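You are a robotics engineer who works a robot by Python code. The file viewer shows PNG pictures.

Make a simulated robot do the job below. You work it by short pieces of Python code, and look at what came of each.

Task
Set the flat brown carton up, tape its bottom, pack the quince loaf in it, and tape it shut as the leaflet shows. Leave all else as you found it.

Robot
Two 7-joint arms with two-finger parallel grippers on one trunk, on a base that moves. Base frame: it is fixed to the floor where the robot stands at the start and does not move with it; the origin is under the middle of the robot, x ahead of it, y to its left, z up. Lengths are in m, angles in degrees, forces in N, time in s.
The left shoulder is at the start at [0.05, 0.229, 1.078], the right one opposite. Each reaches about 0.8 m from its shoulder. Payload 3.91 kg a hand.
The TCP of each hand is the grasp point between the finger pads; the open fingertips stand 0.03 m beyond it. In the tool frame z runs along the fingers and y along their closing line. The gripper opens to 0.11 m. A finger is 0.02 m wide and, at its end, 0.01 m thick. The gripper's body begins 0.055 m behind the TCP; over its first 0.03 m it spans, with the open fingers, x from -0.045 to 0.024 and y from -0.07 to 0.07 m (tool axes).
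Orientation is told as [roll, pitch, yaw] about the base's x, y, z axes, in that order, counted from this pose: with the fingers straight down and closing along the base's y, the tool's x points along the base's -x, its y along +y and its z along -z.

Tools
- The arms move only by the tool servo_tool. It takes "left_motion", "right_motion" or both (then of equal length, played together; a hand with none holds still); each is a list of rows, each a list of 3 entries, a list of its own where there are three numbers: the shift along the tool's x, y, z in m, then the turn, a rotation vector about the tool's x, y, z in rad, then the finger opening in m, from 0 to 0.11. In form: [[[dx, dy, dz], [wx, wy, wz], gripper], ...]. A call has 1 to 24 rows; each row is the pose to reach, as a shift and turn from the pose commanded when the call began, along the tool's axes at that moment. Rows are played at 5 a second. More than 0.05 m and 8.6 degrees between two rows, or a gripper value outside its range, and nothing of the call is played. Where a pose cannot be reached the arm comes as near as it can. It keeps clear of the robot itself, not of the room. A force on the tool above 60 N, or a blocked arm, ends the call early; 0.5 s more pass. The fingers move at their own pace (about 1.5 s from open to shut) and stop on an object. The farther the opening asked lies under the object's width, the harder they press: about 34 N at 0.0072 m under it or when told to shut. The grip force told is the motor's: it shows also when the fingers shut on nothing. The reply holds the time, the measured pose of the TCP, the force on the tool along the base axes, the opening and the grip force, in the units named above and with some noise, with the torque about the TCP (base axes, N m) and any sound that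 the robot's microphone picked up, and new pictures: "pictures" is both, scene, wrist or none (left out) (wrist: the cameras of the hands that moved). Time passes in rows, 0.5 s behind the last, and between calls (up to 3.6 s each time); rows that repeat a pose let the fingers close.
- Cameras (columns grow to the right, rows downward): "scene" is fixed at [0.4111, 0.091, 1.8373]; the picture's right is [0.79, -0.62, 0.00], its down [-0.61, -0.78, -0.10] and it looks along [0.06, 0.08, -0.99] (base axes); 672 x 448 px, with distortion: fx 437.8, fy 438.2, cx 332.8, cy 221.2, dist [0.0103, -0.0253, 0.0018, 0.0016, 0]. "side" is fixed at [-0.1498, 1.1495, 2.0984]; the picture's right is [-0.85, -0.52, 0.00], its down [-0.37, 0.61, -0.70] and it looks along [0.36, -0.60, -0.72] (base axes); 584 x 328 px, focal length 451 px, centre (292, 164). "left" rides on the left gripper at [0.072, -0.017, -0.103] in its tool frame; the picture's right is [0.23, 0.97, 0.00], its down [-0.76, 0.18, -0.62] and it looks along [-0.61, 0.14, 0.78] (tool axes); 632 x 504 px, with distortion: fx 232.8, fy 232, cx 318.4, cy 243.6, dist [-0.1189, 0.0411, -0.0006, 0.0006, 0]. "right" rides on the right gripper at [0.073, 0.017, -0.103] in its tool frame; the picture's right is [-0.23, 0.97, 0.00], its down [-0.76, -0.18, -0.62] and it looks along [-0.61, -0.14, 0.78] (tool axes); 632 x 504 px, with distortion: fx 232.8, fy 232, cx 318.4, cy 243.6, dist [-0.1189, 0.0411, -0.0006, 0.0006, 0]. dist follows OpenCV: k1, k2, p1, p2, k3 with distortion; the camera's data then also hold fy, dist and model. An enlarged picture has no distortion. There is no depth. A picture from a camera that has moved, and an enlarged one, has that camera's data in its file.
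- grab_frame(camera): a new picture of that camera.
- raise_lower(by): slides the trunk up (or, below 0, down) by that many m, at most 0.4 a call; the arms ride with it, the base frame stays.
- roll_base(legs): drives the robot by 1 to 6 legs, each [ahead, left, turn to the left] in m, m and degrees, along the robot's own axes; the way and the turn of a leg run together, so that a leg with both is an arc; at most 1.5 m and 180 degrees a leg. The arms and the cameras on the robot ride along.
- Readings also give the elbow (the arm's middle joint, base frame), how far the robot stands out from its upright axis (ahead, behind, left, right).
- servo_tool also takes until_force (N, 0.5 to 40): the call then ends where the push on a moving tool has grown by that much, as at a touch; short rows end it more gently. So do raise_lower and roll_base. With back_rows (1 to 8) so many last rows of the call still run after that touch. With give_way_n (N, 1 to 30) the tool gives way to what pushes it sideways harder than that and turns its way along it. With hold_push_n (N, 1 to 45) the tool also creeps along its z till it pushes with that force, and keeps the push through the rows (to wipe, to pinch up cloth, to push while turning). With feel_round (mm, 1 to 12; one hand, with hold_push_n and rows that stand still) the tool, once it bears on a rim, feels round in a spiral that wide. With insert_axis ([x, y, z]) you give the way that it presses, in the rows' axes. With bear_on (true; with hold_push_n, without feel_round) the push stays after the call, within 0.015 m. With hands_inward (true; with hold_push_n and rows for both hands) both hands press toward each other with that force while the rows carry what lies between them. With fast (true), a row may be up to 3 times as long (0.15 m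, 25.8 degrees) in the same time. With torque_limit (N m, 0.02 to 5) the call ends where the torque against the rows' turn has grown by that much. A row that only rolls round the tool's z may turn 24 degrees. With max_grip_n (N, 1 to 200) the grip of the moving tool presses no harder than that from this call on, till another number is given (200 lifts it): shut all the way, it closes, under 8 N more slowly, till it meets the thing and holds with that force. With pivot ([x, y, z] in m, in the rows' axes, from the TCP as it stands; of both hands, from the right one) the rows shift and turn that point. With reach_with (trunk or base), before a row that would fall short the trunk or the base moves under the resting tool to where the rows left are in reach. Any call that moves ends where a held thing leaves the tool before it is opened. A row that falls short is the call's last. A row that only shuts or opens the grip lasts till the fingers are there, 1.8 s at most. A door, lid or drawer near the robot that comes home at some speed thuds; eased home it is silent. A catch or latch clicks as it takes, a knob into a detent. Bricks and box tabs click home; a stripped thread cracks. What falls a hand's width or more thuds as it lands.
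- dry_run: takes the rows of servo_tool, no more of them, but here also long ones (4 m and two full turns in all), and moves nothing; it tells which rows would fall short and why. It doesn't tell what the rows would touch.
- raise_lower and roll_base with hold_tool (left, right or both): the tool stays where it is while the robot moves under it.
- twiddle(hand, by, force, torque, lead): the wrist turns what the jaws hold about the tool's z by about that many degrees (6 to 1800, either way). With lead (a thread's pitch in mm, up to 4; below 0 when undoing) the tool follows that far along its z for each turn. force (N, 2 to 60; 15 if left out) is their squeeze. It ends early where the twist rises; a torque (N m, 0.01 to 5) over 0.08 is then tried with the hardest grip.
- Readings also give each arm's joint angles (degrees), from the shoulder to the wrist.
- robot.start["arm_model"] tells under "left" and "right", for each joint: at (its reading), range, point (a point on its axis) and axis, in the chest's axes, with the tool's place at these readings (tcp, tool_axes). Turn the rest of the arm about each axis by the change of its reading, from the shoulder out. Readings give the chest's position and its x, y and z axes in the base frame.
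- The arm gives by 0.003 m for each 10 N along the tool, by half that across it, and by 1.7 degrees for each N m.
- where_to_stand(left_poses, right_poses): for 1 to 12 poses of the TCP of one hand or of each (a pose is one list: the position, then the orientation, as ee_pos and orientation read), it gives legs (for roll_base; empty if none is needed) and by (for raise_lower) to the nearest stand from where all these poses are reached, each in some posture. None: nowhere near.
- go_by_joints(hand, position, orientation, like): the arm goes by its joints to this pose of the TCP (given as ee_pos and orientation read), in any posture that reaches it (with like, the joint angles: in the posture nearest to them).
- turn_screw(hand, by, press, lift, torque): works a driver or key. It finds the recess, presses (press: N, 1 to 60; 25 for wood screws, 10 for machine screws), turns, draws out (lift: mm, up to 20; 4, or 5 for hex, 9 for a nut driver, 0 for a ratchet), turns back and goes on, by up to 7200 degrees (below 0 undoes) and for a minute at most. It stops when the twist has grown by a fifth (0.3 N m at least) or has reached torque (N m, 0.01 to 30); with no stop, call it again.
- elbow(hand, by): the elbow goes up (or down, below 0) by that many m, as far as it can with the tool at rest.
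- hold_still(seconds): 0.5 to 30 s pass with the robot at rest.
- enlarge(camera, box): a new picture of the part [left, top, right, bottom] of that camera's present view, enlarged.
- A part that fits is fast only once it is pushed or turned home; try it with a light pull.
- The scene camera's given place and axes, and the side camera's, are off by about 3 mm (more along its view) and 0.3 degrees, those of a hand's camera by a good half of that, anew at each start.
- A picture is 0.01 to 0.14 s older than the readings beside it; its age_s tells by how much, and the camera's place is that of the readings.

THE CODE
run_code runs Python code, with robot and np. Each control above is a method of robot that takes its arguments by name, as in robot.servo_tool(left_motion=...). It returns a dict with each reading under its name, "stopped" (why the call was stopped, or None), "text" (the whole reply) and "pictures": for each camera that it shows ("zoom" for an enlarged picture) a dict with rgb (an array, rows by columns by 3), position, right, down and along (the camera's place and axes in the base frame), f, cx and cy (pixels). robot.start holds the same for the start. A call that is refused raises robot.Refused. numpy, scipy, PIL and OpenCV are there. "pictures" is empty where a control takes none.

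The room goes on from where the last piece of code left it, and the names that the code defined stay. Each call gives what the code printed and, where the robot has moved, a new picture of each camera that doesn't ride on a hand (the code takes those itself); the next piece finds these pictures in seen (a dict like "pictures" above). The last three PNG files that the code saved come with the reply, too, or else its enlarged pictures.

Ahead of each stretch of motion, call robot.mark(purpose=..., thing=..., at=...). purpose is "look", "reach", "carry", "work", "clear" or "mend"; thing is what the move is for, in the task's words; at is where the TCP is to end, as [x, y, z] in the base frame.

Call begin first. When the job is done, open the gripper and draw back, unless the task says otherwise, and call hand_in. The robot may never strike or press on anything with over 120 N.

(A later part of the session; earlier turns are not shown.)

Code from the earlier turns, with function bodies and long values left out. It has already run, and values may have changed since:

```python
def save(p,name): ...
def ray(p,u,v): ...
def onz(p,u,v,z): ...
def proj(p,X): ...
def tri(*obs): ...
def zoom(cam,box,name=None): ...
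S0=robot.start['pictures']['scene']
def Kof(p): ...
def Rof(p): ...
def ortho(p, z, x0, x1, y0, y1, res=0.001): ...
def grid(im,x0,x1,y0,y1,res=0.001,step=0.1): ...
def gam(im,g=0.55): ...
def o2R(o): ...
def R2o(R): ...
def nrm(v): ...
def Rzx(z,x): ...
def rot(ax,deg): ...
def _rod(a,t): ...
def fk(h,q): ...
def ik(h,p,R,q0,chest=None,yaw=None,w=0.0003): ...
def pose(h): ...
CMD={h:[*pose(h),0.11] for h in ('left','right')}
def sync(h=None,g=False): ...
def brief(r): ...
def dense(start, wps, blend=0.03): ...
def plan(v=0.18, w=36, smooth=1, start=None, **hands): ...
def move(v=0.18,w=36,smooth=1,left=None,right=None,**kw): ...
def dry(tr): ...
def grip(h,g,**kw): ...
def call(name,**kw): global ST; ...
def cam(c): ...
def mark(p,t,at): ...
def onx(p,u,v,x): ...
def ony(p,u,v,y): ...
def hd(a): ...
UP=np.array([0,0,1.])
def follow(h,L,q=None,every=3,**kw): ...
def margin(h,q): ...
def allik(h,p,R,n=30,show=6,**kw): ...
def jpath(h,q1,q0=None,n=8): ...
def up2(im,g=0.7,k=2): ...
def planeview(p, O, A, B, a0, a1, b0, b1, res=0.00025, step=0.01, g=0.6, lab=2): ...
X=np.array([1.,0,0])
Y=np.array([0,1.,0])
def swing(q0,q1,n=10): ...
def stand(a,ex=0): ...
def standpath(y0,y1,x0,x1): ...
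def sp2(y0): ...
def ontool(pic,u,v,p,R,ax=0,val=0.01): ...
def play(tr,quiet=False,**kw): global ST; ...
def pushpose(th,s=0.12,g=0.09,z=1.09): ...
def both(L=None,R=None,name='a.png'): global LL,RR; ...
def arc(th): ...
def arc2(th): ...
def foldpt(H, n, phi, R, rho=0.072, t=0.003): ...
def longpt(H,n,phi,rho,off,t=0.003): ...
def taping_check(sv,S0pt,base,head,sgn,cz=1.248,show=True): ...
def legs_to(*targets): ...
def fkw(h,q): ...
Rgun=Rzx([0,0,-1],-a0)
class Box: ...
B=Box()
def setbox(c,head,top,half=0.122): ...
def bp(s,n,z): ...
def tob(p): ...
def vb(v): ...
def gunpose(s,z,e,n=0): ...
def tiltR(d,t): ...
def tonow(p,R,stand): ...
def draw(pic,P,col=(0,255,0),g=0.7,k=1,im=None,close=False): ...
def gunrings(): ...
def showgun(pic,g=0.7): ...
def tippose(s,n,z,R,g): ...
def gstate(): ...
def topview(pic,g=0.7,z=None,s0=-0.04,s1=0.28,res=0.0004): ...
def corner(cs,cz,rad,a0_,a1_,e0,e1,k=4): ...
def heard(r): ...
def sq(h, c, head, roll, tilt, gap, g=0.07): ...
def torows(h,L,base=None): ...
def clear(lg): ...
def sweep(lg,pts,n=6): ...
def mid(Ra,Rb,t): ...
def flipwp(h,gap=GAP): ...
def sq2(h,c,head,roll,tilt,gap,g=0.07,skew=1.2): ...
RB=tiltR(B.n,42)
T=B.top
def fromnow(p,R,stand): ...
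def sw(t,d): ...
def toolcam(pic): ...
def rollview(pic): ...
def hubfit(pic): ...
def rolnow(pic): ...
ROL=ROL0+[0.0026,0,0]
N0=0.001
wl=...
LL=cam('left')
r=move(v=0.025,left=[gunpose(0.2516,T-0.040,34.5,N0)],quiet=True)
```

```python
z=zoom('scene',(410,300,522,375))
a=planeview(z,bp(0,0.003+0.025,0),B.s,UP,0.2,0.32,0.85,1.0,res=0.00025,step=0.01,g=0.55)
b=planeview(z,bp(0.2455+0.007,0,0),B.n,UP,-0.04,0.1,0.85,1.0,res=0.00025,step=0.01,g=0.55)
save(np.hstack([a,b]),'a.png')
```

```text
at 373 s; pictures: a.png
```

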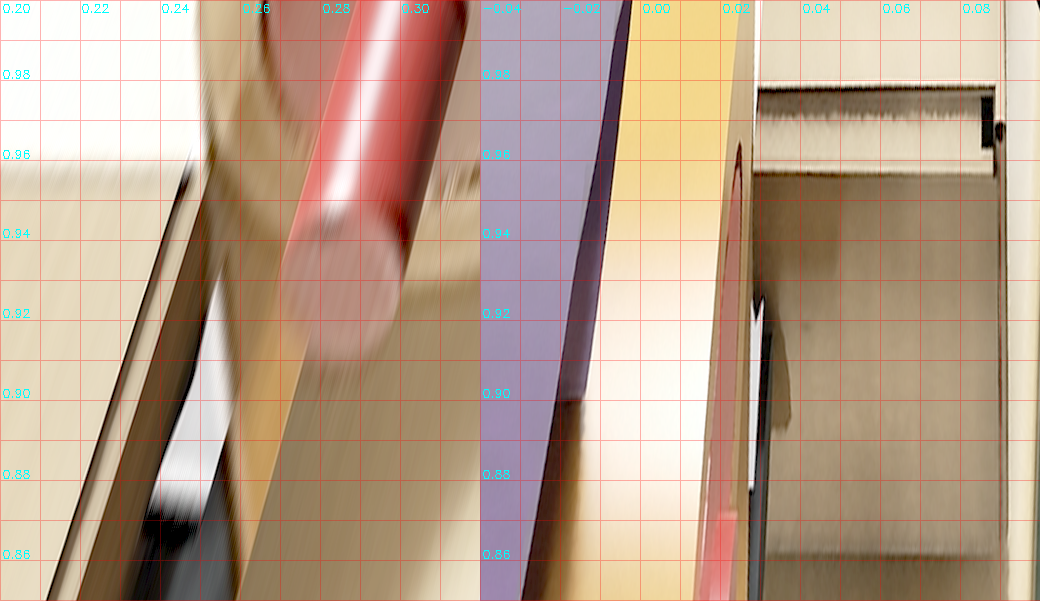

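```python
r=move(v=0.06,w=28,left=[(*gunpose(0.2518,T-0.045,35,N0),0.25),(*gunpose(0.27,T-0.048,42,N0),0.4),gunpose(0.315,T-0.04,64,N0)],quiet=True); gstate(); print(heard(r),r['stopped'])
both(); save(zoom('side',(290,75,350,130)),'b.png'); 
z=zoom('scene',(410,300,522,375)); save(planeview(z,bp(0.2455+0.007,0,0),B.n,UP,-0.1,0.1,0.84,1.0,res=0.00025,step=0.01,g=0.7),'c.png')
```

```text
roller s,n,z [0.3157 0.0004 0.9167] e 63.9 F gun [-1.1 -0.4  0.1] Tz 0.22 w 0.0224 | holder F [-0.8 -1.  15.7]
[] None
at 376 s; pictures: scene, side, a.png, b.png, c.png
```

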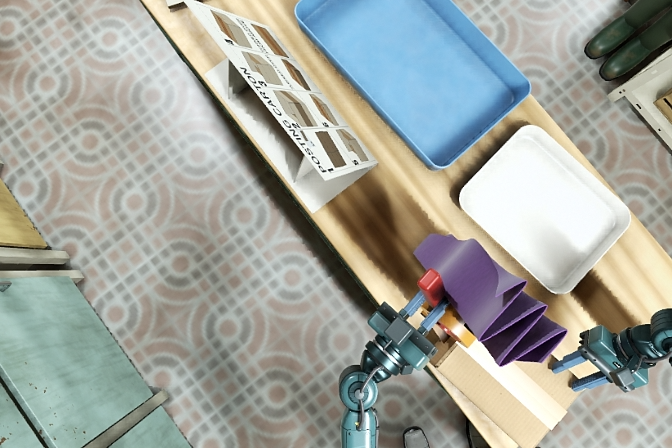

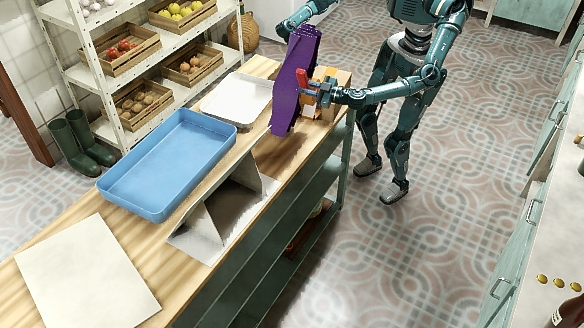

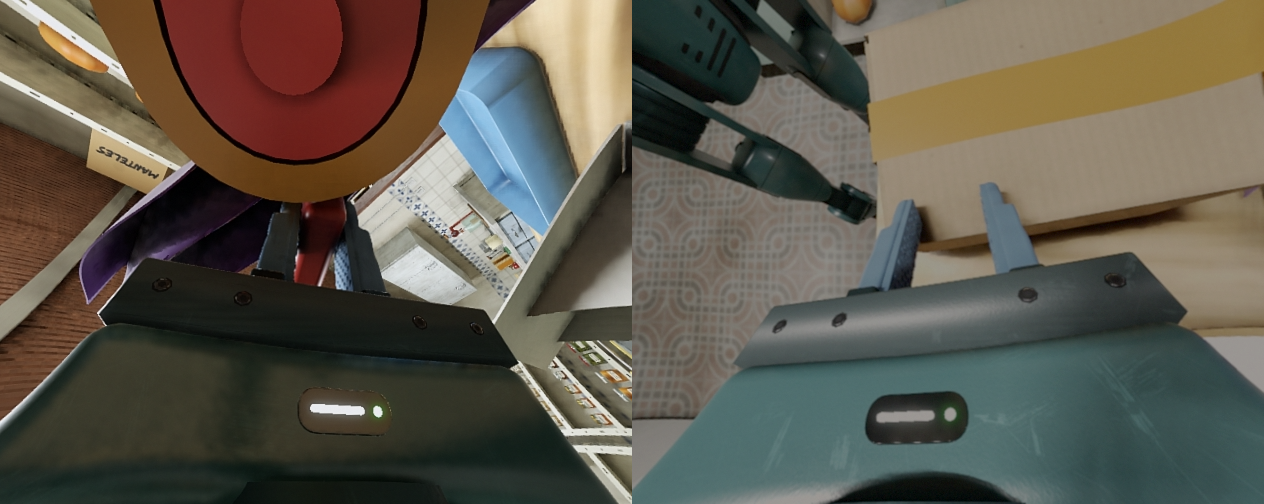

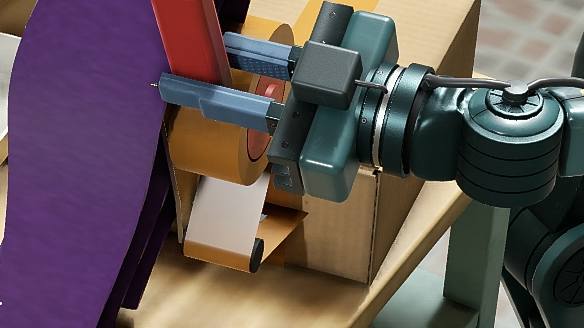

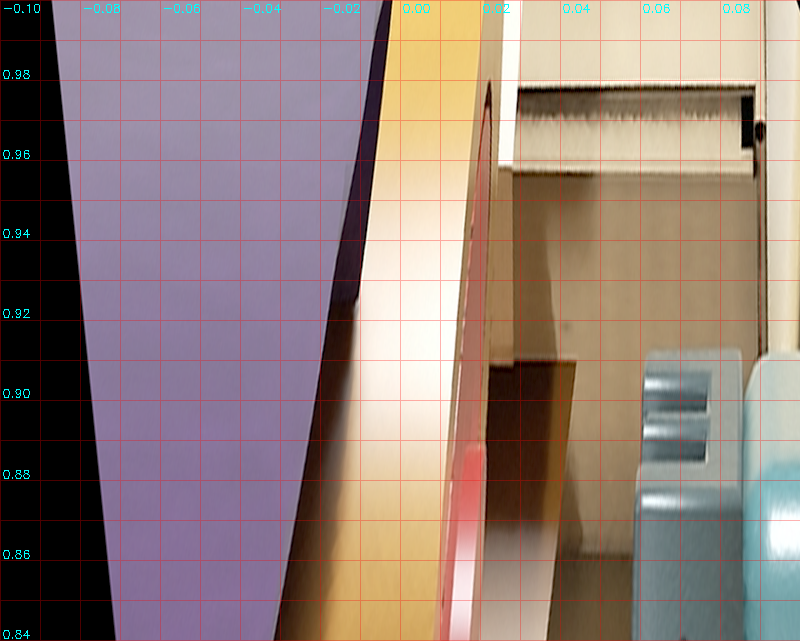

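```python
gp=gunpose(0.365,T+0.035,80,0.055)
mark('clear','tape gun',gp[0])
r=move(v=0.11,w=28,left=[gp],quiet=True); gstate(); print(heard(r),r['stopped'])
wr=[tippose(0.045,-0.08,T+0.018,RB,0.04),tippose(-0.085,-0.09,T+0.004,tiltR(B.n,48),0.04)]
tr=plan(0.14,36,1,right=wr); d=dry(tr)
if heard(r) and 'every row' in d['text']:
    mark('look','tape on the right end wall',wr[-1][0])
    r=play(tr); both()
    uv=proj(RR,bp(0.0,0,0.905))[0]; a=zoom('right',[uv[0]-100,max(0,uv[1]-90),uv[0]+100,uv[1]+70])
    b=zoom('side',(290,75,350,130))
    save(np.hstack([planeview(a,bp(0.001,0,0),-B.n,UP,-0.10,0.10,0.84,0.98,res=0.0003,step=0.01,g=0.5),planeview(b,bp(0.2455,0,0),B.n,UP,-0.10,0.10,0.84,0.98,res=0.0003,step=0.01,g=0.7)]),'b.png'); save(b,'c.png')
```

```text
roller s,n,z [0.3647 0.0549 0.9899] e 80.1 F gun [ 0.6 -0.4 -0.6] Tz 0.12 w 0.0224 | holder F [-0.8 -0.7 15.7]
['heard: snap'] None
7 rows; every row is in reach
t 379.5 stopped: None
  left [0.4599, -0.0661, 1.1736] [-89.3, -79.9, 98.6] F [0.1, 0.0, -4.2]  T [0.09, 0.07, -0.01] w 0.0224 g 34.1 q [58, 40, -44, 68, -44, 41, 117] el [0.0899, -0.3323, 1.1286]
  right [0.6987, -0.4837, 0.986] [0.0, 47.8, 9.5] F [0.7, -0.4, 0.1]  T [0.02, 0.03, 0.03] w 0.0399 g 0.1 q [44, 47, -47, 90, -71, 97, -90] el [0.841, -0.762, 1.0953]
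  base [0.3484, -0.7568, 63.7] chest [0.3468, -0.7569, 1.2478]
  >> right joints allow a turn about the tool's z of: [270.0, -80.0]
  >> stops so far: 1
at 379 s; pictures: scene, side, a.png, b.png, c.png
```

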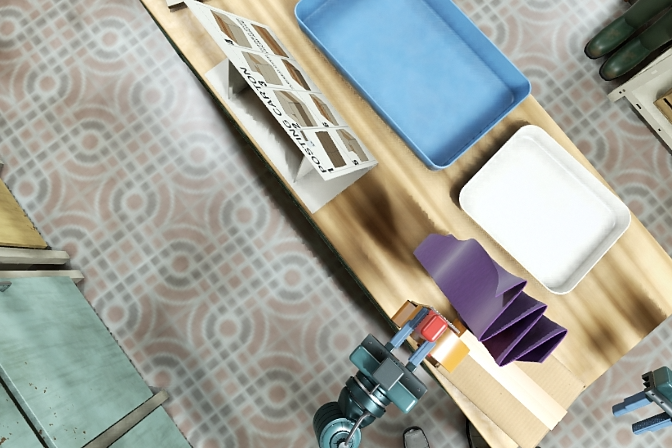

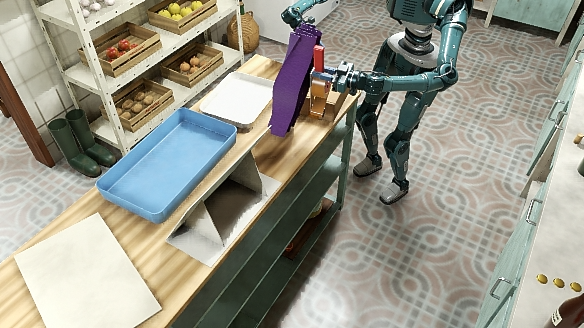

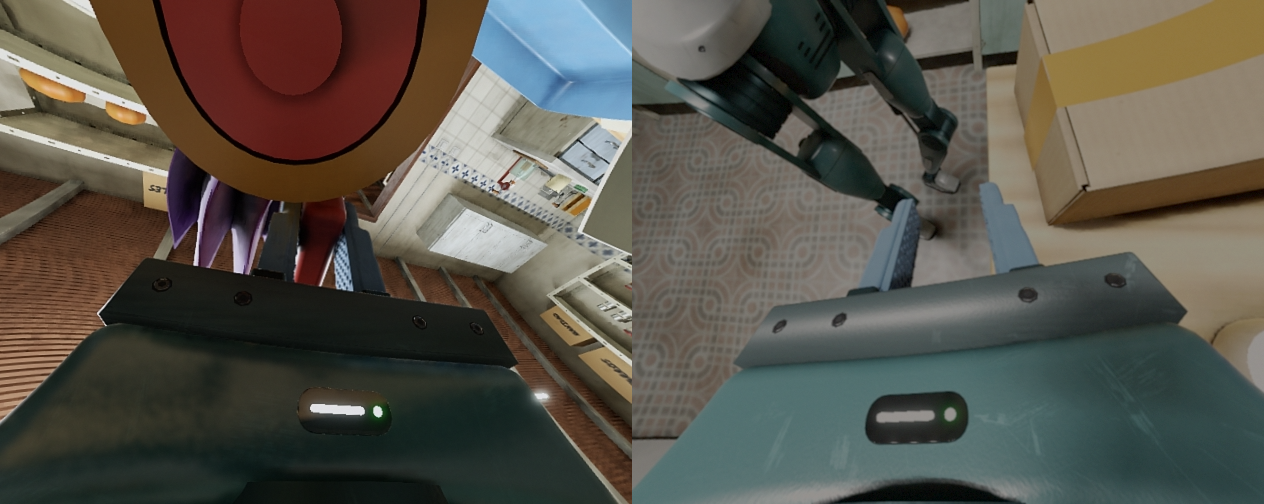

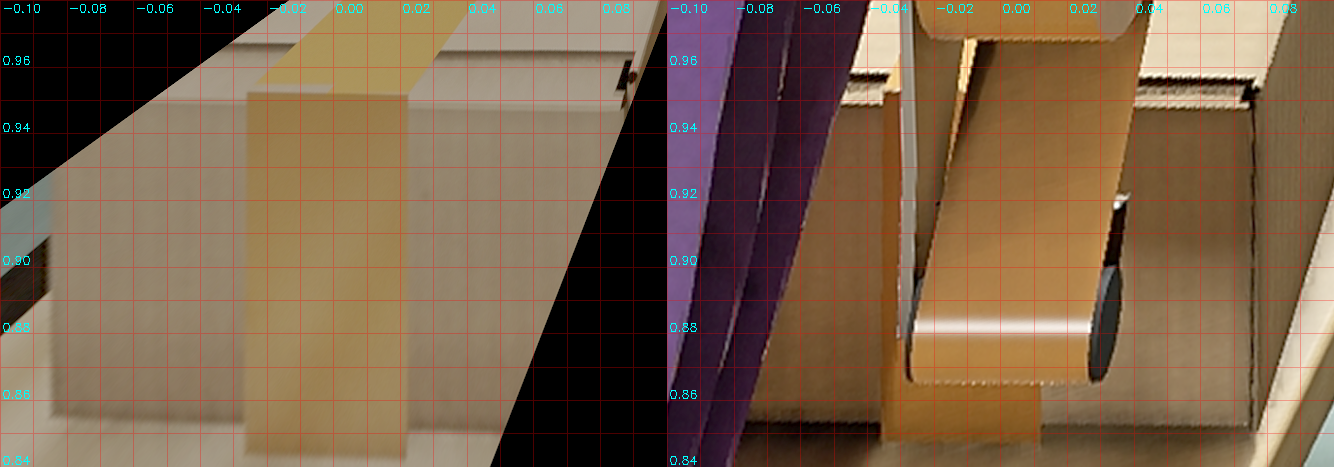

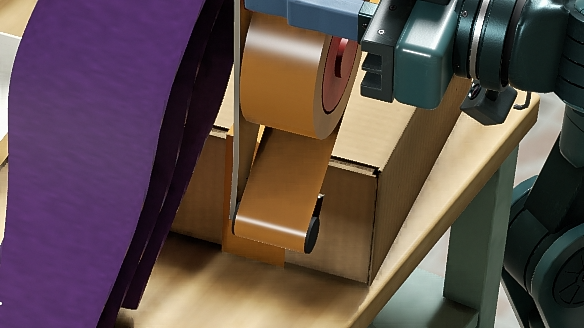

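```python
uv=proj(RR,bp(0.0,0,0.905))[0]; a=zoom('right',[uv[0]-52,uv[1]-42,uv[0]+53,uv[1]+42])
save(planeview(a,bp(-0.001,0,0),-B.n,UP,-0.06,0.06,0.84,0.97,res=0.00025,step=0.05,g=0.5),'a.png')
S1=cam('scene')
pv=lambda P: planeview(P,[0,0,0.885],-Y,X,-0.14,0.32,0.62,1.04,res=0.0007,step=0.02,g=1.6)
save(np.hstack([pv(S0),pv(S1)]),'b.png')
save(topview(zoom('scene',(410,290,630,448)),1.8),'c.png')
```

```text
at 379 s; pictures: a.png, b.png, c.png
```

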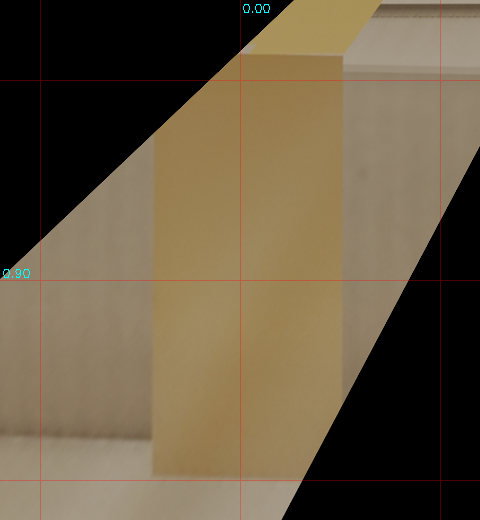

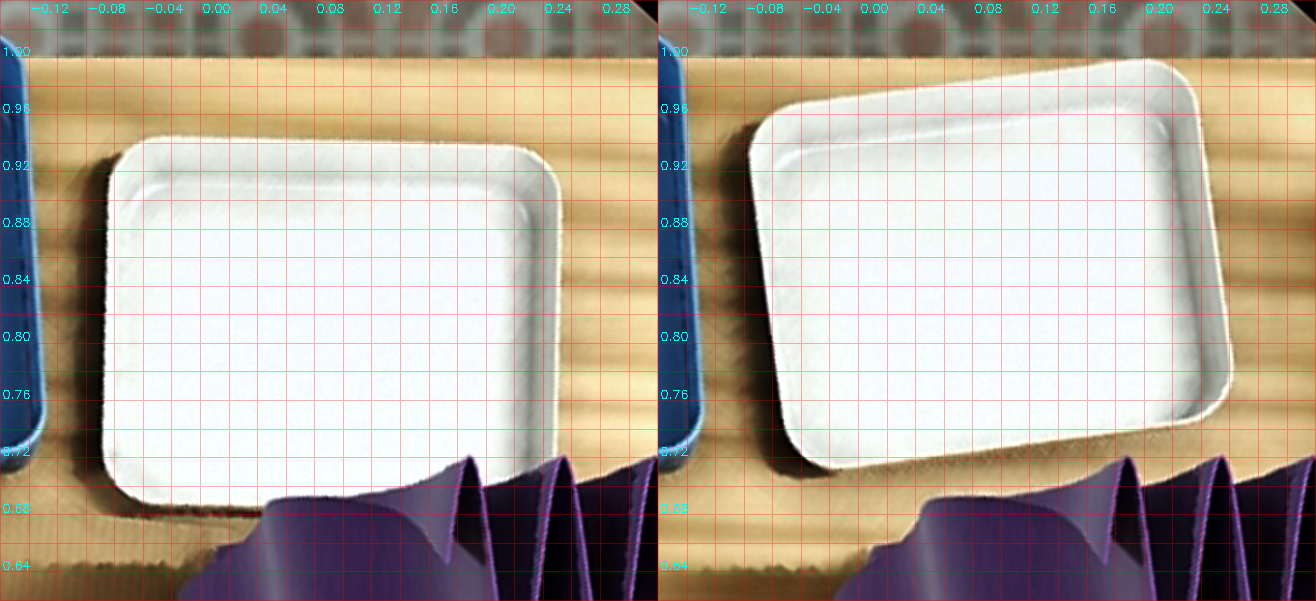

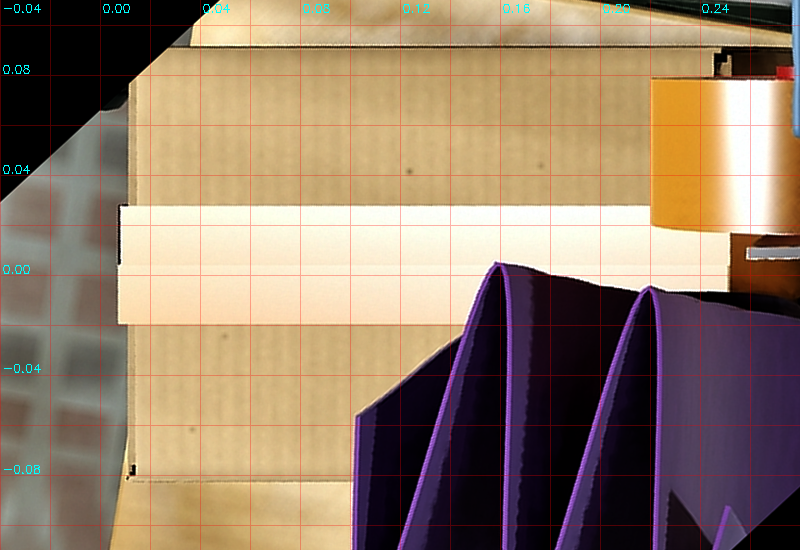

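```python
ST1=(0.135,-0.27,40); SG=(0.13,0.80,-35)
Rt0=Rzx(-UP,hd(187.3)); Rt1=Rzx(-UP,hd(178.6))
pR,RRt=tonow(np.array([0.78,-0.17,0.975]),Rt0,ST1); print(pR)
pL,RLc=tonow(np.array([0.60,0.60,1.345]),Rzx(hd(-68),-UP),SG); print(pL,RLc[:,2])
pl,Rl=CMD['left'][:2]; pr,Rr=CMD['right'][:2]
wl=[(pl+(pL-pl)*[0.3,0.5,0.55]+[-0.015,0,0],mid(Rl,RLc,0.5),0),(pL,RLc,0)]
wr=[(pr+(pR-pr)*[0.6,0.35,0.3],mid(Rr,RRt,0.5),0.08),(pR,RRt,0.08)]
tr=plan(0.16,34,1,left=wl,right=wr); d=dry(tr); qL=follow('left',tr['left'],every=2); qR=follow('right',tr['right'],every=3)
follow('right',[(np.array([0.775,-0.16,0.897]),Rt0,0),(np.array([0.705,-0.145,0.897]),Rt1,0)],q=qR,every=1,chest=np.array([*ST1[:2],1.247]),yaw=ST1[2])
Rm=Rzx(hd(-35)*np.sin(np.radians(48))-UP*np.cos(np.radians(48)),-hd(-25))
K=[(np.array([0.60,0.60,1.345]),Rzx(hd(-68),-UP)),(np.array([0.76,0.77,1.19]),Rm),(np.array([0.77,0.92,1.0]),Rgun)]
path=[(a[0]+(b[0]-a[0])*t,mid(a[1],b[1],t),0) for a,b in zip(K[:-1],K[1:]) for t in np.linspace(0.1,1,10)]
follow('left',path,q=qL,every=3,chest=np.array([*SG[:2],1.247]),yaw=SG[2])
print([ (P+R@ROL).round(3).tolist() for P,R,g in path[::2]])
lg=legs_to((0.17,-0.63,54),ST1); print(lg,clear(lg))
for P,h,q in sweep(lg,[pR,pL+RLc@ROL],n=4): print('  ',P[:2].round(3),round(h),q[0].round(3),q[1].round(3))
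```

```text
[ 0.8973 -0.4062  0.975 ]
[ 0.4735 -0.2621  1.345 ] [0.86   0.5103 0.    ]
10 rows; every row is in reach
0 [ 0.457 -0.079  1.186] [ 58  43 -45  74 -45  37 120] 0.0 0.0 [ 0.075 -0.336  1.133]
2 [ 0.453 -0.121  1.226] [ 62  53 -54  92 -53  21 136] 0.0 0.0 [ 0.031 -0.342  1.166]
4 [ 0.449 -0.162  1.265] [ 95  63 -93 106 -59   2 156] 0.0 0.0 [-0.004 -0.349  1.261]
6 [ 0.459 -0.206  1.301] [ 133   56 -132  117  -29  -17  142] 0.0 0.0 [ 0.004 -0.371  1.364]
8 [ 0.471 -0.251  1.336] [ 150   46 -141  126  -11  -29  136] 0.0 0.0 [ 0.026 -0.402  1.432]
9 [ 0.474 -0.262  1.345] [ 153   44 -142  127   -7  -32  136] 0.0 0.0 [ 0.032 -0.412  1.447]
0 [ 0.709 -0.481  0.987] [ 46  47 -48  89 -73  98 -91] 0.0 0.0 [ 0.842 -0.757  1.102]
3 [ 0.787 -0.463  0.985] [  54   47  -51   80  -86  103 -105] 0.0 0.0 [ 0.85  -0.739  1.127]
6 [ 0.851 -0.435  0.98 ] [  61   45  -56   73 -100  100 -118] 0.0 0.0 [ 0.851 -0.718  1.144]
9 [ 0.897 -0.406  0.975] [  65   43  -61   69 -111   94 -127] 0.0 0.0 [ 0.849 -0.703  1.154]
0 [ 0.775 -0.16   0.897] [  59   38  -63   62 -114   85 -128] 0.0 0.0 [ 0.605 -0.406  1.124]
1 [ 0.705 -0.145  0.897] [  54   41  -62   79 -116   87 -106] 0.0 0.0 [ 0.599 -0.425  1.11 ]
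0 [0.616 0.617 1.33 ] [ 155   45 -146  128   -1  -30  133] 0.0 0.0 [0.513 1.069 1.447]
3 [0.664 0.668 1.283] [ 154   55 -146  128   31  -31  104] 0.0 0.0 [0.523 1.106 1.409]
6 [0.712 0.719 1.236] [ 152   61 -146  123   55  -38   83] 0.0 0.0 [0.529 1.126 1.379]
9 [0.76 0.77 1.19] [ 147   63 -146  114   71  -45   71] 0.0 0.0 [0.536 1.127 1.364]
12 [0.763 0.815 1.133] [ 143   67 -146  109   83  -52   60] 0.0 0.0 [0.539 1.136 1.342]
15 [0.766 0.86  1.076] [ 136   68 -146  102   93  -59   50] 0.0 0.0 [0.547 1.133 1.327]
18 [0.769 0.905 1.019] [ 126   65 -146   91  103  -64   41] 0.0 0.0 [0.561 1.116 1.316]
19 [0.77 0.92 1.  ] [ 122   64 -146   86  107  -65   38] 0.0 0.0 [0.568 1.107 1.311]
[[0.638, 0.633, 1.147], [0.642, 0.684, 1.117], [0.646, 0.73, 1.092], [0.649, 0.773, 1.071], [0.653, 0.81, 1.055], [0.646, 0.846, 1.04], [0.628, 0.881, 1.026], [0.613, 0.913, 1.014], [0.603, 0.943, 1.005], [0.597, 0.97, 0.997]]
[[0.016254055350540468, 0.21852960502530638, -9.700000000000003], [0.24001402957117854, 0.2717924251890568, -14.0]] 0.305
   [ 0.302 -0.728] 61 [ 0.865 -0.401  0.975] [ 0.437 -0.206  1.164]
   [ 0.257 -0.697] 59 [ 0.833 -0.394  0.975] [ 0.414 -0.181  1.164]
   [ 0.213 -0.665] 56 [ 0.801 -0.386  0.975] [ 0.392 -0.156  1.164]
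   [ 0.17 -0.63] 54 [ 0.77  -0.377  0.975] [ 0.371 -0.129  1.164]
   [ 0.153 -0.541] 50 [ 0.767 -0.325  0.975] [ 0.384 -0.053  1.164]
   [ 0.141 -0.451] 47 [ 0.768 -0.273  0.975] [0.402 0.022 1.164]
   [ 0.135 -0.361] 44 [ 0.772 -0.221  0.975] [0.424 0.095 1.164]
   [ 0.135 -0.27 ] 40 [ 0.779 -0.17   0.975] [0.451 0.168 1.164]
at 379 s; pictures: scene, side
```

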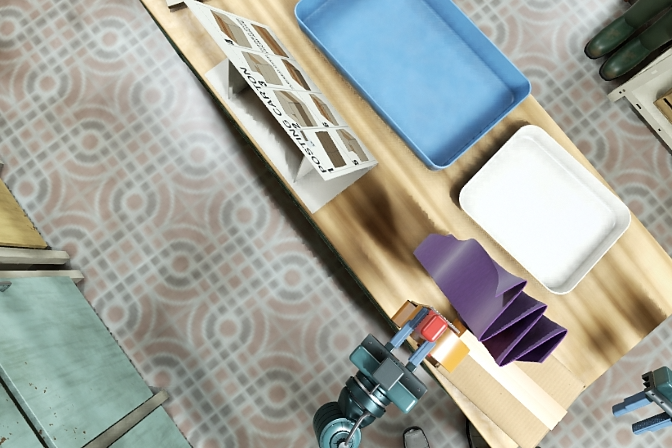

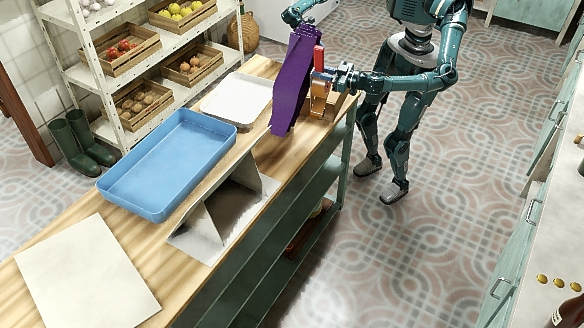

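```python
mark('carry','tape gun',(0.7728,0.9291,0.9006))
r=play(tr)
lg=legs_to((0.15,-0.63,53),(0.13,-0.27,40)); print(clear(lg))
if not r['stopped'] and clear(lg)>0.31:
    gstate()
    mark('mend','white tray',(0.705,-0.145,0.897))
    r=call('roll_base',legs=lg); both()
    save(zoom('side',(280,55,360,135)),'b.png')
    save(planeview(RR,[0,0,0.885],-Y,X,-0.14,0.32,0.62,1.04,res=0.0006,step=0.02,g=0.8),'c.png')
```

```text
t 383.2 stopped: None
  left [0.475, -0.2605, 1.3453] [22.0, -89.8, 8.9] F [0.1, 0.4, -4.7]  T [0.05, 0.06, 0.0] w 0.0224 g 33.4 q [150, 47, -138, 127, -2, -31, 128] el [0.0262, -0.402, 1.4334]
  right [0.8972, -0.4069, 0.9726] [0.0, -0.1, 31.2] F [-1.1, 0.2, -0.3]  T [-0.04, -0.02, 0.0] w 0.0805 g 0.1 q [64, 42, -60, 69, -112, 94, -127] el [0.8498, -0.7034, 1.1488]
  base [0.3485, -0.7568, 63.7] chest [0.3469, -0.7571, 1.2482]
  >> left joints allow a turn about the tool's z of: [310.0, -190.0]
  >> right joints allow a turn about the tool's z of: [320.0, -40.0]
  >> stops so far: 1
0.309
at 383 s; pictures: scene, side
```

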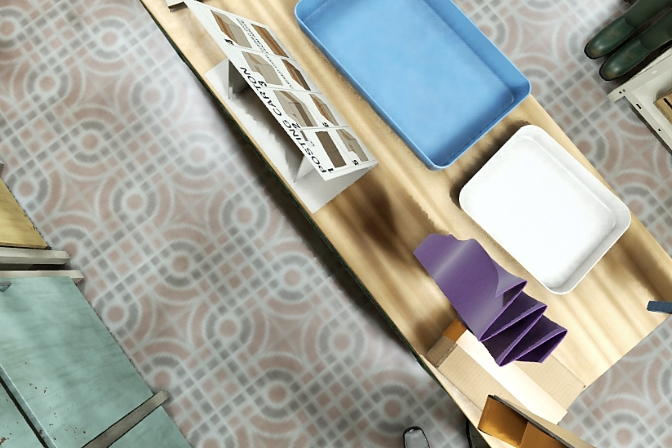

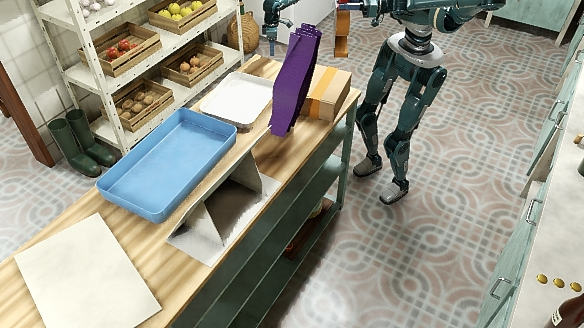

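```python
b=zoom('side',(285,60,365,130)); save(b,'a.png')
save(planeview(zoom('side',(290,75,350,130)),bp(0.2455,0,0),B.n,UP,-0.10,0.10,0.84,0.98,res=0.0003,step=0.05,g=0.7),'b.png')
for via in ((0.17,-0.67,54),(0.16,-0.68,54),(0.15,-0.66,53)): print(via,clear(legs_to(via,(0.13,-0.27,40))))
```

```text
(0.17, -0.67, 54) 0.312
(0.16, -0.68, 54) 0.314
(0.15, -0.66, 53) 0.313
at 383 s; pictures: a.png, b.png
```

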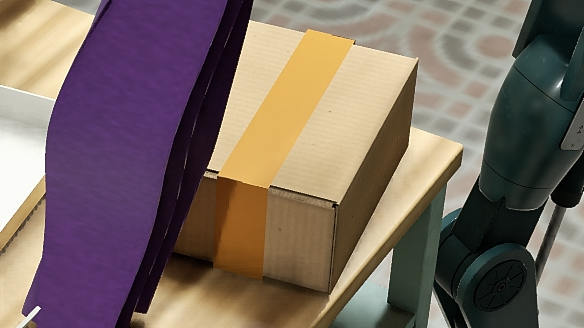

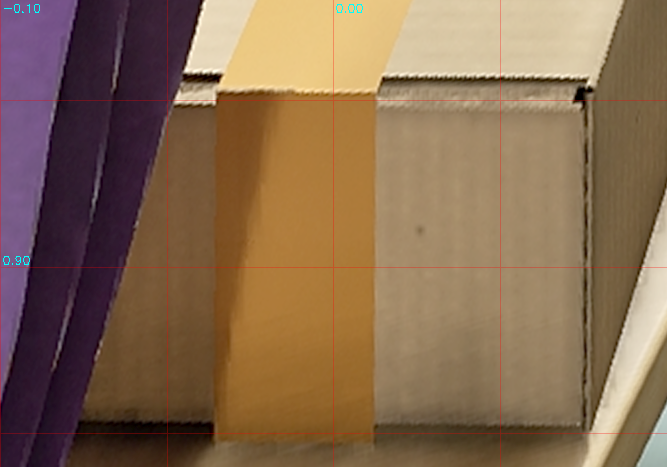

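```python
mark('mend','white tray',(0.705,-0.145,0.897))
r=call('roll_base',legs=legs_to((0.16,-0.68,54),(0.13,-0.27,40))); both()
save(planeview(RR,[0,0,0.885],-Y,X,-0.14,0.32,0.62,1.04,res=0.0006,step=0.02,g=0.8),'c.png')
```

```text
t 388.5 stopped: None
  left [0.4472, 0.1312, 1.3443] [19.8, -89.7, -12.5] F [-0.2, -0.4, -4.7]  T [0.06, 0.05, 0.0] w 0.0224 g 34.2 q [150, 47, -138, 127, -2, -31, 128] el [-0.0212, 0.1769, 1.4319]
  right [0.7755, -0.1726, 0.973] [-0.1, 0.0, 7.6] F [-0.6, 0.2, 0.8]  T [0.03, -0.01, 0.01] w 0.0805 g 0.0 q [64, 42, -60, 69, -112, 94, -127] el [0.612, -0.4258, 1.1525]
  base [0.1297, -0.2777, 40.0] chest [0.1308, -0.2733, 1.2473]
  >> stops so far: 1
at 389 s; pictures: scene, side, a.png, c.png
```

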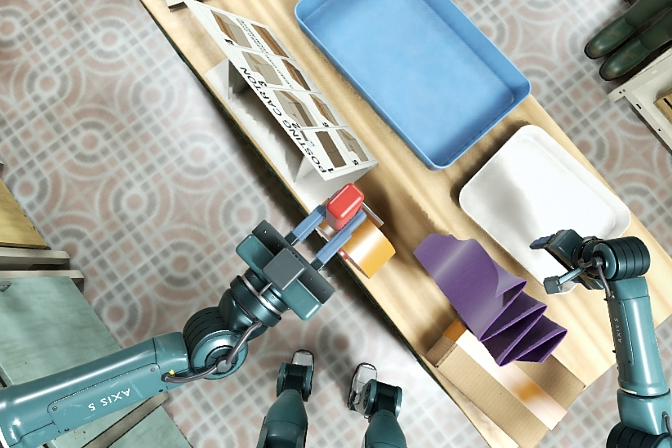

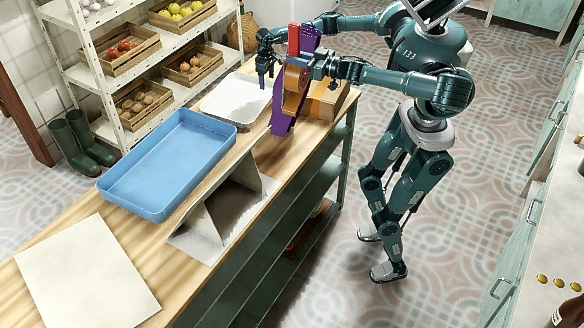

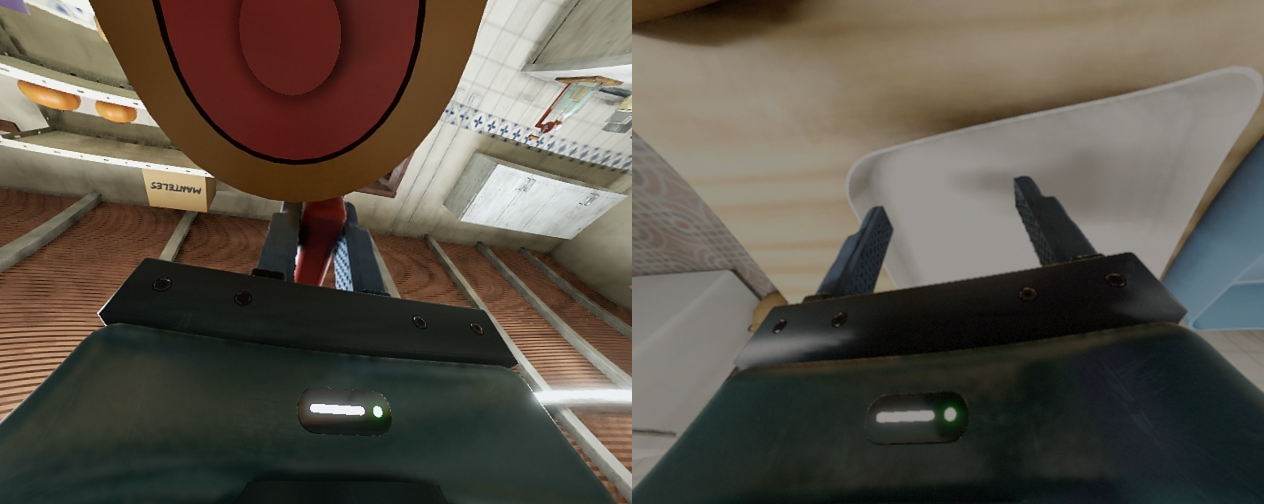

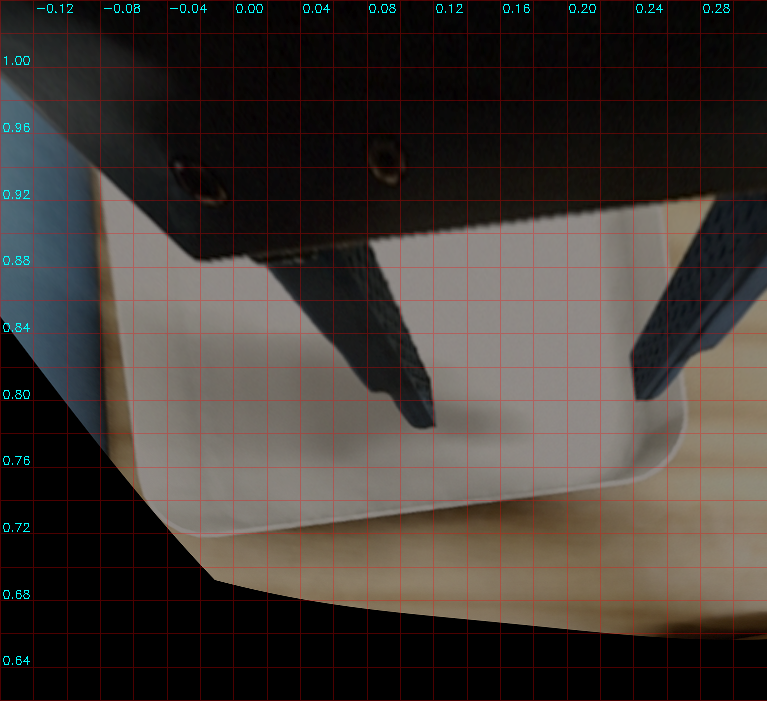

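```python
wr=[(np.array([0.772,-0.158,0.925]),Rt0,0.08),(np.array([0.769,-0.158,0.901]),Rt0,0.08,0.4),(np.array([0.7575,-0.1585,0.901]),Rt0,0.08,0.4),(np.array([0.7053,-0.1457,0.901]),Rt1,0.08,1.4)]
tr=plan(0.12,30,1,right=wr); d=dry(tr)
if 'every row' in d['text']:
    r=play(tr); both(); S2=cam('scene'); save(np.hstack([pv(S0),pv(S2)]),'b.png')
```

```text
15 rows; every row is in reach
t 391.9 stopped: None
  left [0.4469, 0.1323, 1.3441] [11.4, -89.8, -4.2] F [0.3, -0.3, -3.3]  T [0.08, 0.07, -0.01] w 0.0224 g 34.4 q [150, 47, -138, 127, -2, -31, 128] el [-0.0191, 0.1809, 1.4329]
  right [0.7039, -0.1451, 0.9005] [0.0, -0.3, -1.5] F [1.4, 1.1, 0.0]  T [-0.02, -0.04, 0.1] w 0.0805 g 0.0 q [55, 40, -63, 79, -116, 88, -106] el [0.5934, -0.4257, 1.1143]
  base [0.1297, -0.2773, 40.0] chest [0.131, -0.2709, 1.2479]
  >> right joints allow a turn about the tool's z of: [300.0, -70.0]
  >> stops so far: 1
at 392 s; pictures: scene, side, a.png, b.png
```

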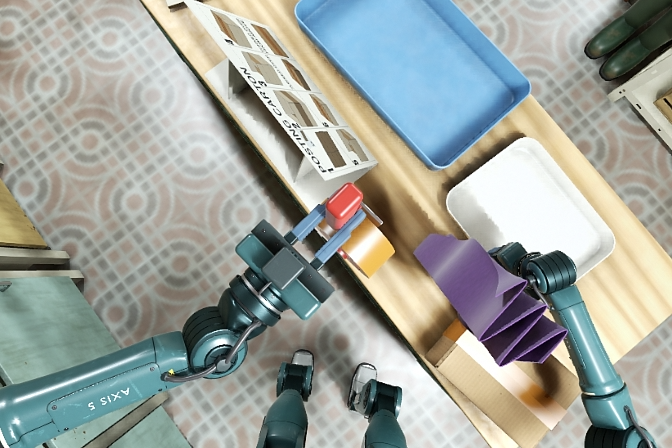

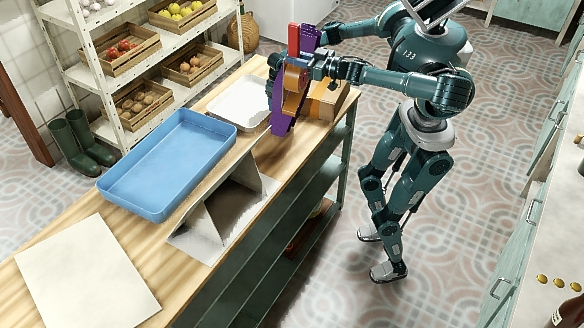

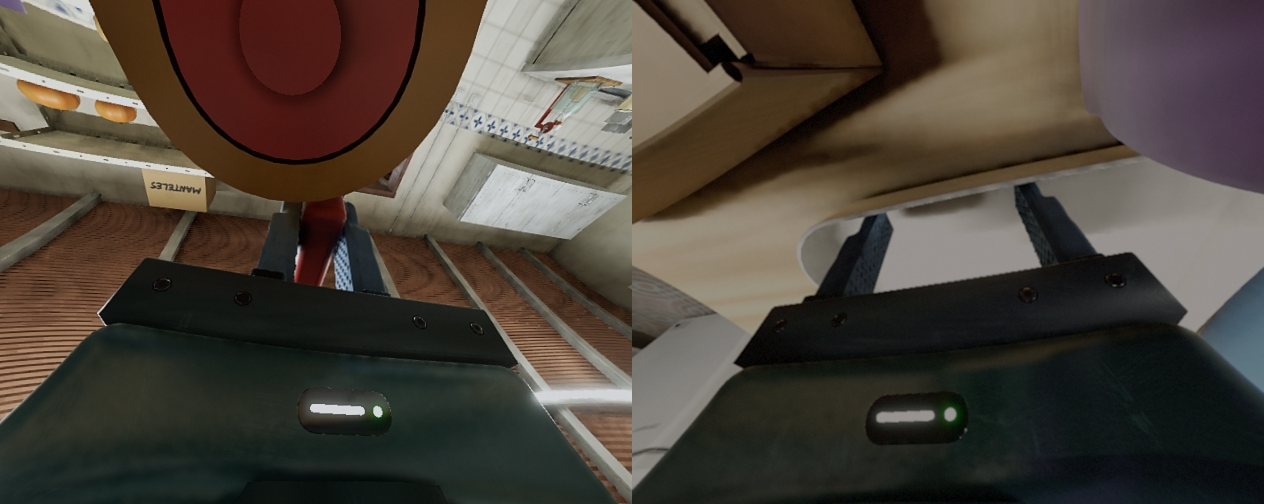

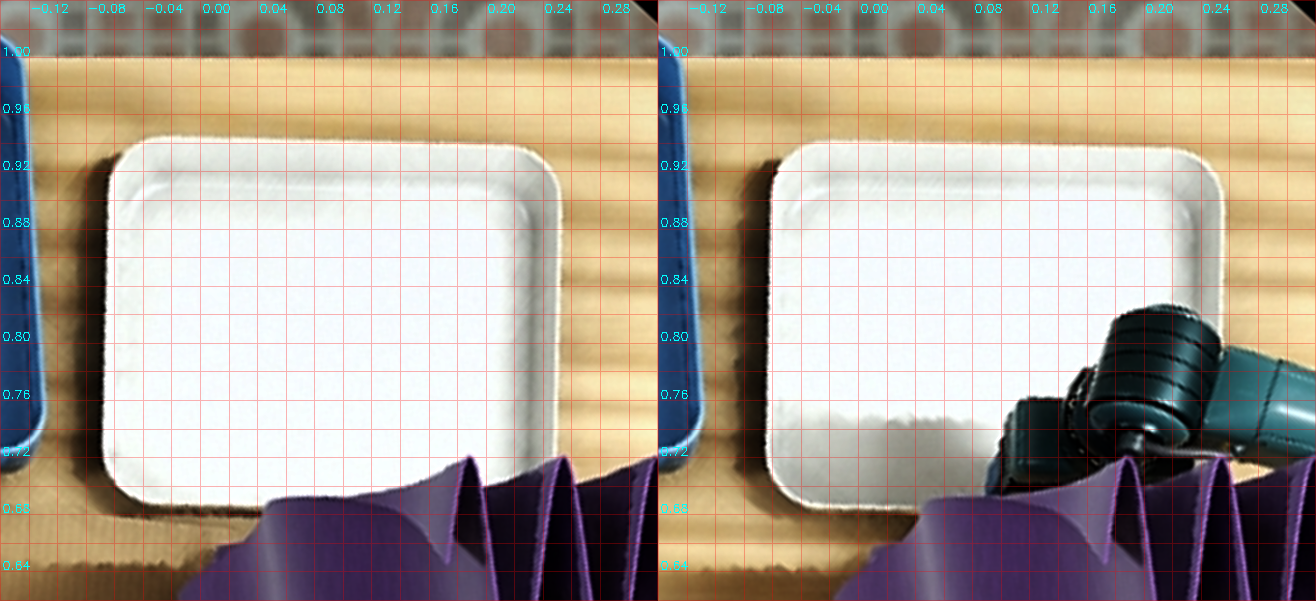

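```python
pR=np.array([0.56,-0.37,1.07]); RRt=Rzx(-UP,hd(150))
wr=[(np.array([0.712,-0.146,0.915]),Rt1,0.08,0.25),(np.array([0.712,-0.17,0.99]),Rt1,0.08),(np.array([0.67,-0.26,1.055]),mid(Rt1,RRt,0.4),0.08),(pR,RRt,0.08)]
tr=plan(0.2,36,1,right=wr); d=dry(tr)
lg=legs_to((0.05,0.12,-8),SG); print(lg,clear(lg))
pl,Rl=pose('left')
for P,h,q in sweep(lg,[pR,pl+Rl@ROL],n=5): print('  ',P[:2].round(3),round(h),q[0].round(3),q[1].round(3))
if 'every row' in d['text']:
    mark('clear','white tray',pR)
    r=play(tr)
```

```text
12 rows; every row is in reach
[[0.03388027873082857, 0.41593459404021854, -48.0], [-0.17641523041427756, 0.6681693121060889, -27.0]] 0.32
   [ 0.087 -0.206] 30 [ 0.496 -0.369  1.07 ] [0.476 0.18  1.163]
   [ 0.058 -0.128] 21 [ 0.433 -0.357  1.07 ] [0.505 0.187 1.163]
   [ 0.041 -0.046] 11 [ 0.374 -0.334  1.07 ] [0.535 0.19  1.163]
   [0.039 0.037] 2 [ 0.318 -0.303  1.07 ] [0.565 0.188 1.163]
   [0.05 0.12] -8 [ 0.269 -0.262  1.07 ] [0.594 0.18  1.163]
   [0.04  0.258] -13 [ 0.222 -0.143  1.07 ] [0.587 0.267 1.163]
   [0.043 0.396] -19 [ 0.187 -0.02   1.07 ] [0.589 0.353 1.163]
   [0.059 0.533] -24 [0.163 0.105 1.07 ] [0.598 0.44  1.163]
   [0.088 0.668] -30 [0.152 0.233 1.07 ] [0.616 0.524 1.163]
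   [0.13 0.8 ] -35 [0.152 0.36  1.07 ] [0.642 0.607 1.163]
t 394.8 stopped: None
  left [0.4471, 0.1325, 1.344] [9.0, -89.8, -1.9] F [-0.3, 0.2, -4.3]  T [0.1, 0.04, 0.03] w 0.0224 g 34.1 q [149, 47, -138, 127, -2, -31, 128] el [-0.0176, 0.1849, 1.432]
  right [0.5598, -0.3695, 1.0694] [0.2, 0.2, -30.1] F [1.0, 0.1, 0.0]  T [0.02, 0.0, 0.01] w 0.0805 g 0.0 q [47, 100, -47, 140, -86, 85, -68] el [0.5019, -0.6643, 1.2834]
  base [0.1297, -0.2773, 40.0] chest [0.1313, -0.2707, 1.2484]
  >> right joints allow a turn about the tool's z of: [240.0, -100.0]
  >> stops so far: 1
at 395 s; pictures: scene, side
```

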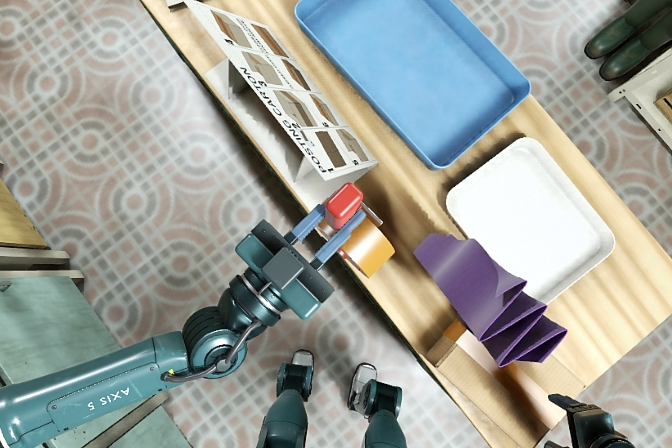

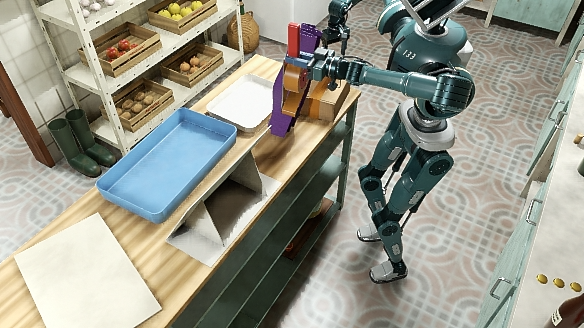

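```python
PGE=np.array([0.7705,0.9295,0.9006])+hd(-8.9)*0.0023
mark('carry','tape gun',PGE)
r=call('roll_base',legs=lg); both(); rolnow(LL)
pl,Rl=CMD['left'][:2]
wl=[(np.array([0.76,0.775,1.20]),Rm,0),(np.array([0.772,0.915,1.01]),Rgun,0),(PGE+[0,0,0.05],Rgun,0),(PGE+[0,0,0.012],Rgun,0,0.4)]
tr=plan(0.19,36,1,left=wl); d=dry(tr); follow('left',tr['left'],every=3)
print([ (P+R@ROL).round(3).tolist() for P,R,g in tr['left'][::2]])
```

```text
t 405.0 stopped: None
  left [0.6099, 0.6017, 1.3442] [13.7, -89.8, -81.5] F [0.3, -0.2, -4.2]  T [0.07, -0.02, 0.0] w 0.0224 g 34.1 q [149, 47, -138, 127, -2, -31, 128] el [0.5381, 1.0648, 1.4309]
  right [0.1529, 0.3636, 1.069] [0.2, 0.3, -105.2] F [-0.6, -0.2, 0.8]  T [-0.05, 0.01, -0.02] w 0.0805 g 0.1 q [47, 100, -47, 140, -85, 85, -68] el [-0.1439, 0.3459, 1.284]
  base [0.1395, 0.8044, -35.4] chest [0.1377, 0.8038, 1.247]
  >> stops so far: 1
twist 0.23 slide 0.0026 true roller [ 1.0018 -0.2317  1.163 ]
20 rows; every row is in reach
0 [0.619 0.612 1.335] [ 152   47 -141  127    1  -31  127] 0.0 0.0 [0.533 1.071 1.435]
3 [0.674 0.675 1.283] [ 155   55 -146  128   35  -32  101] 0.0 0.0 [0.53  1.111 1.409]
6 [0.728 0.738 1.231] [ 152   62 -146  122   62  -41   78] 0.0 0.0 [0.535 1.134 1.376]
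9 [0.762 0.8   1.166] [ 147   66 -146  113   79  -51   64] 0.0 0.0 [0.542 1.14  1.353]
12 [0.767 0.859 1.085] [ 138   68 -146  103   93  -60   51] 0.0 0.0 [0.553 1.137 1.331]
15 [0.772 0.916 1.002] [ 123   64 -146   88  106  -65   40] 0.0 0.0 [0.575 1.111 1.312]
18 [0.773 0.929 0.922] [ 110   62 -146   83  107  -54   38] 0.0 0.0 [0.589 1.094 1.284]
19 [0.773 0.929 0.913] [ 108   61 -146   82  107  -53   37] 0.0 0.0 [0.591 1.09  1.28 ]
[[0.645, 0.625, 1.153], [0.649, 0.688, 1.119], [0.651, 0.744, 1.092], [0.652, 0.794, 1.072], [0.651, 0.839, 1.055], [0.627, 0.886, 1.035], [0.609, 0.928, 1.019], [0.599, 0.964, 1.008], [0.599, 0.987, 0.96], [0.599, 0.991, 0.915]]
at 405 s; pictures: scene, side, a.png
```

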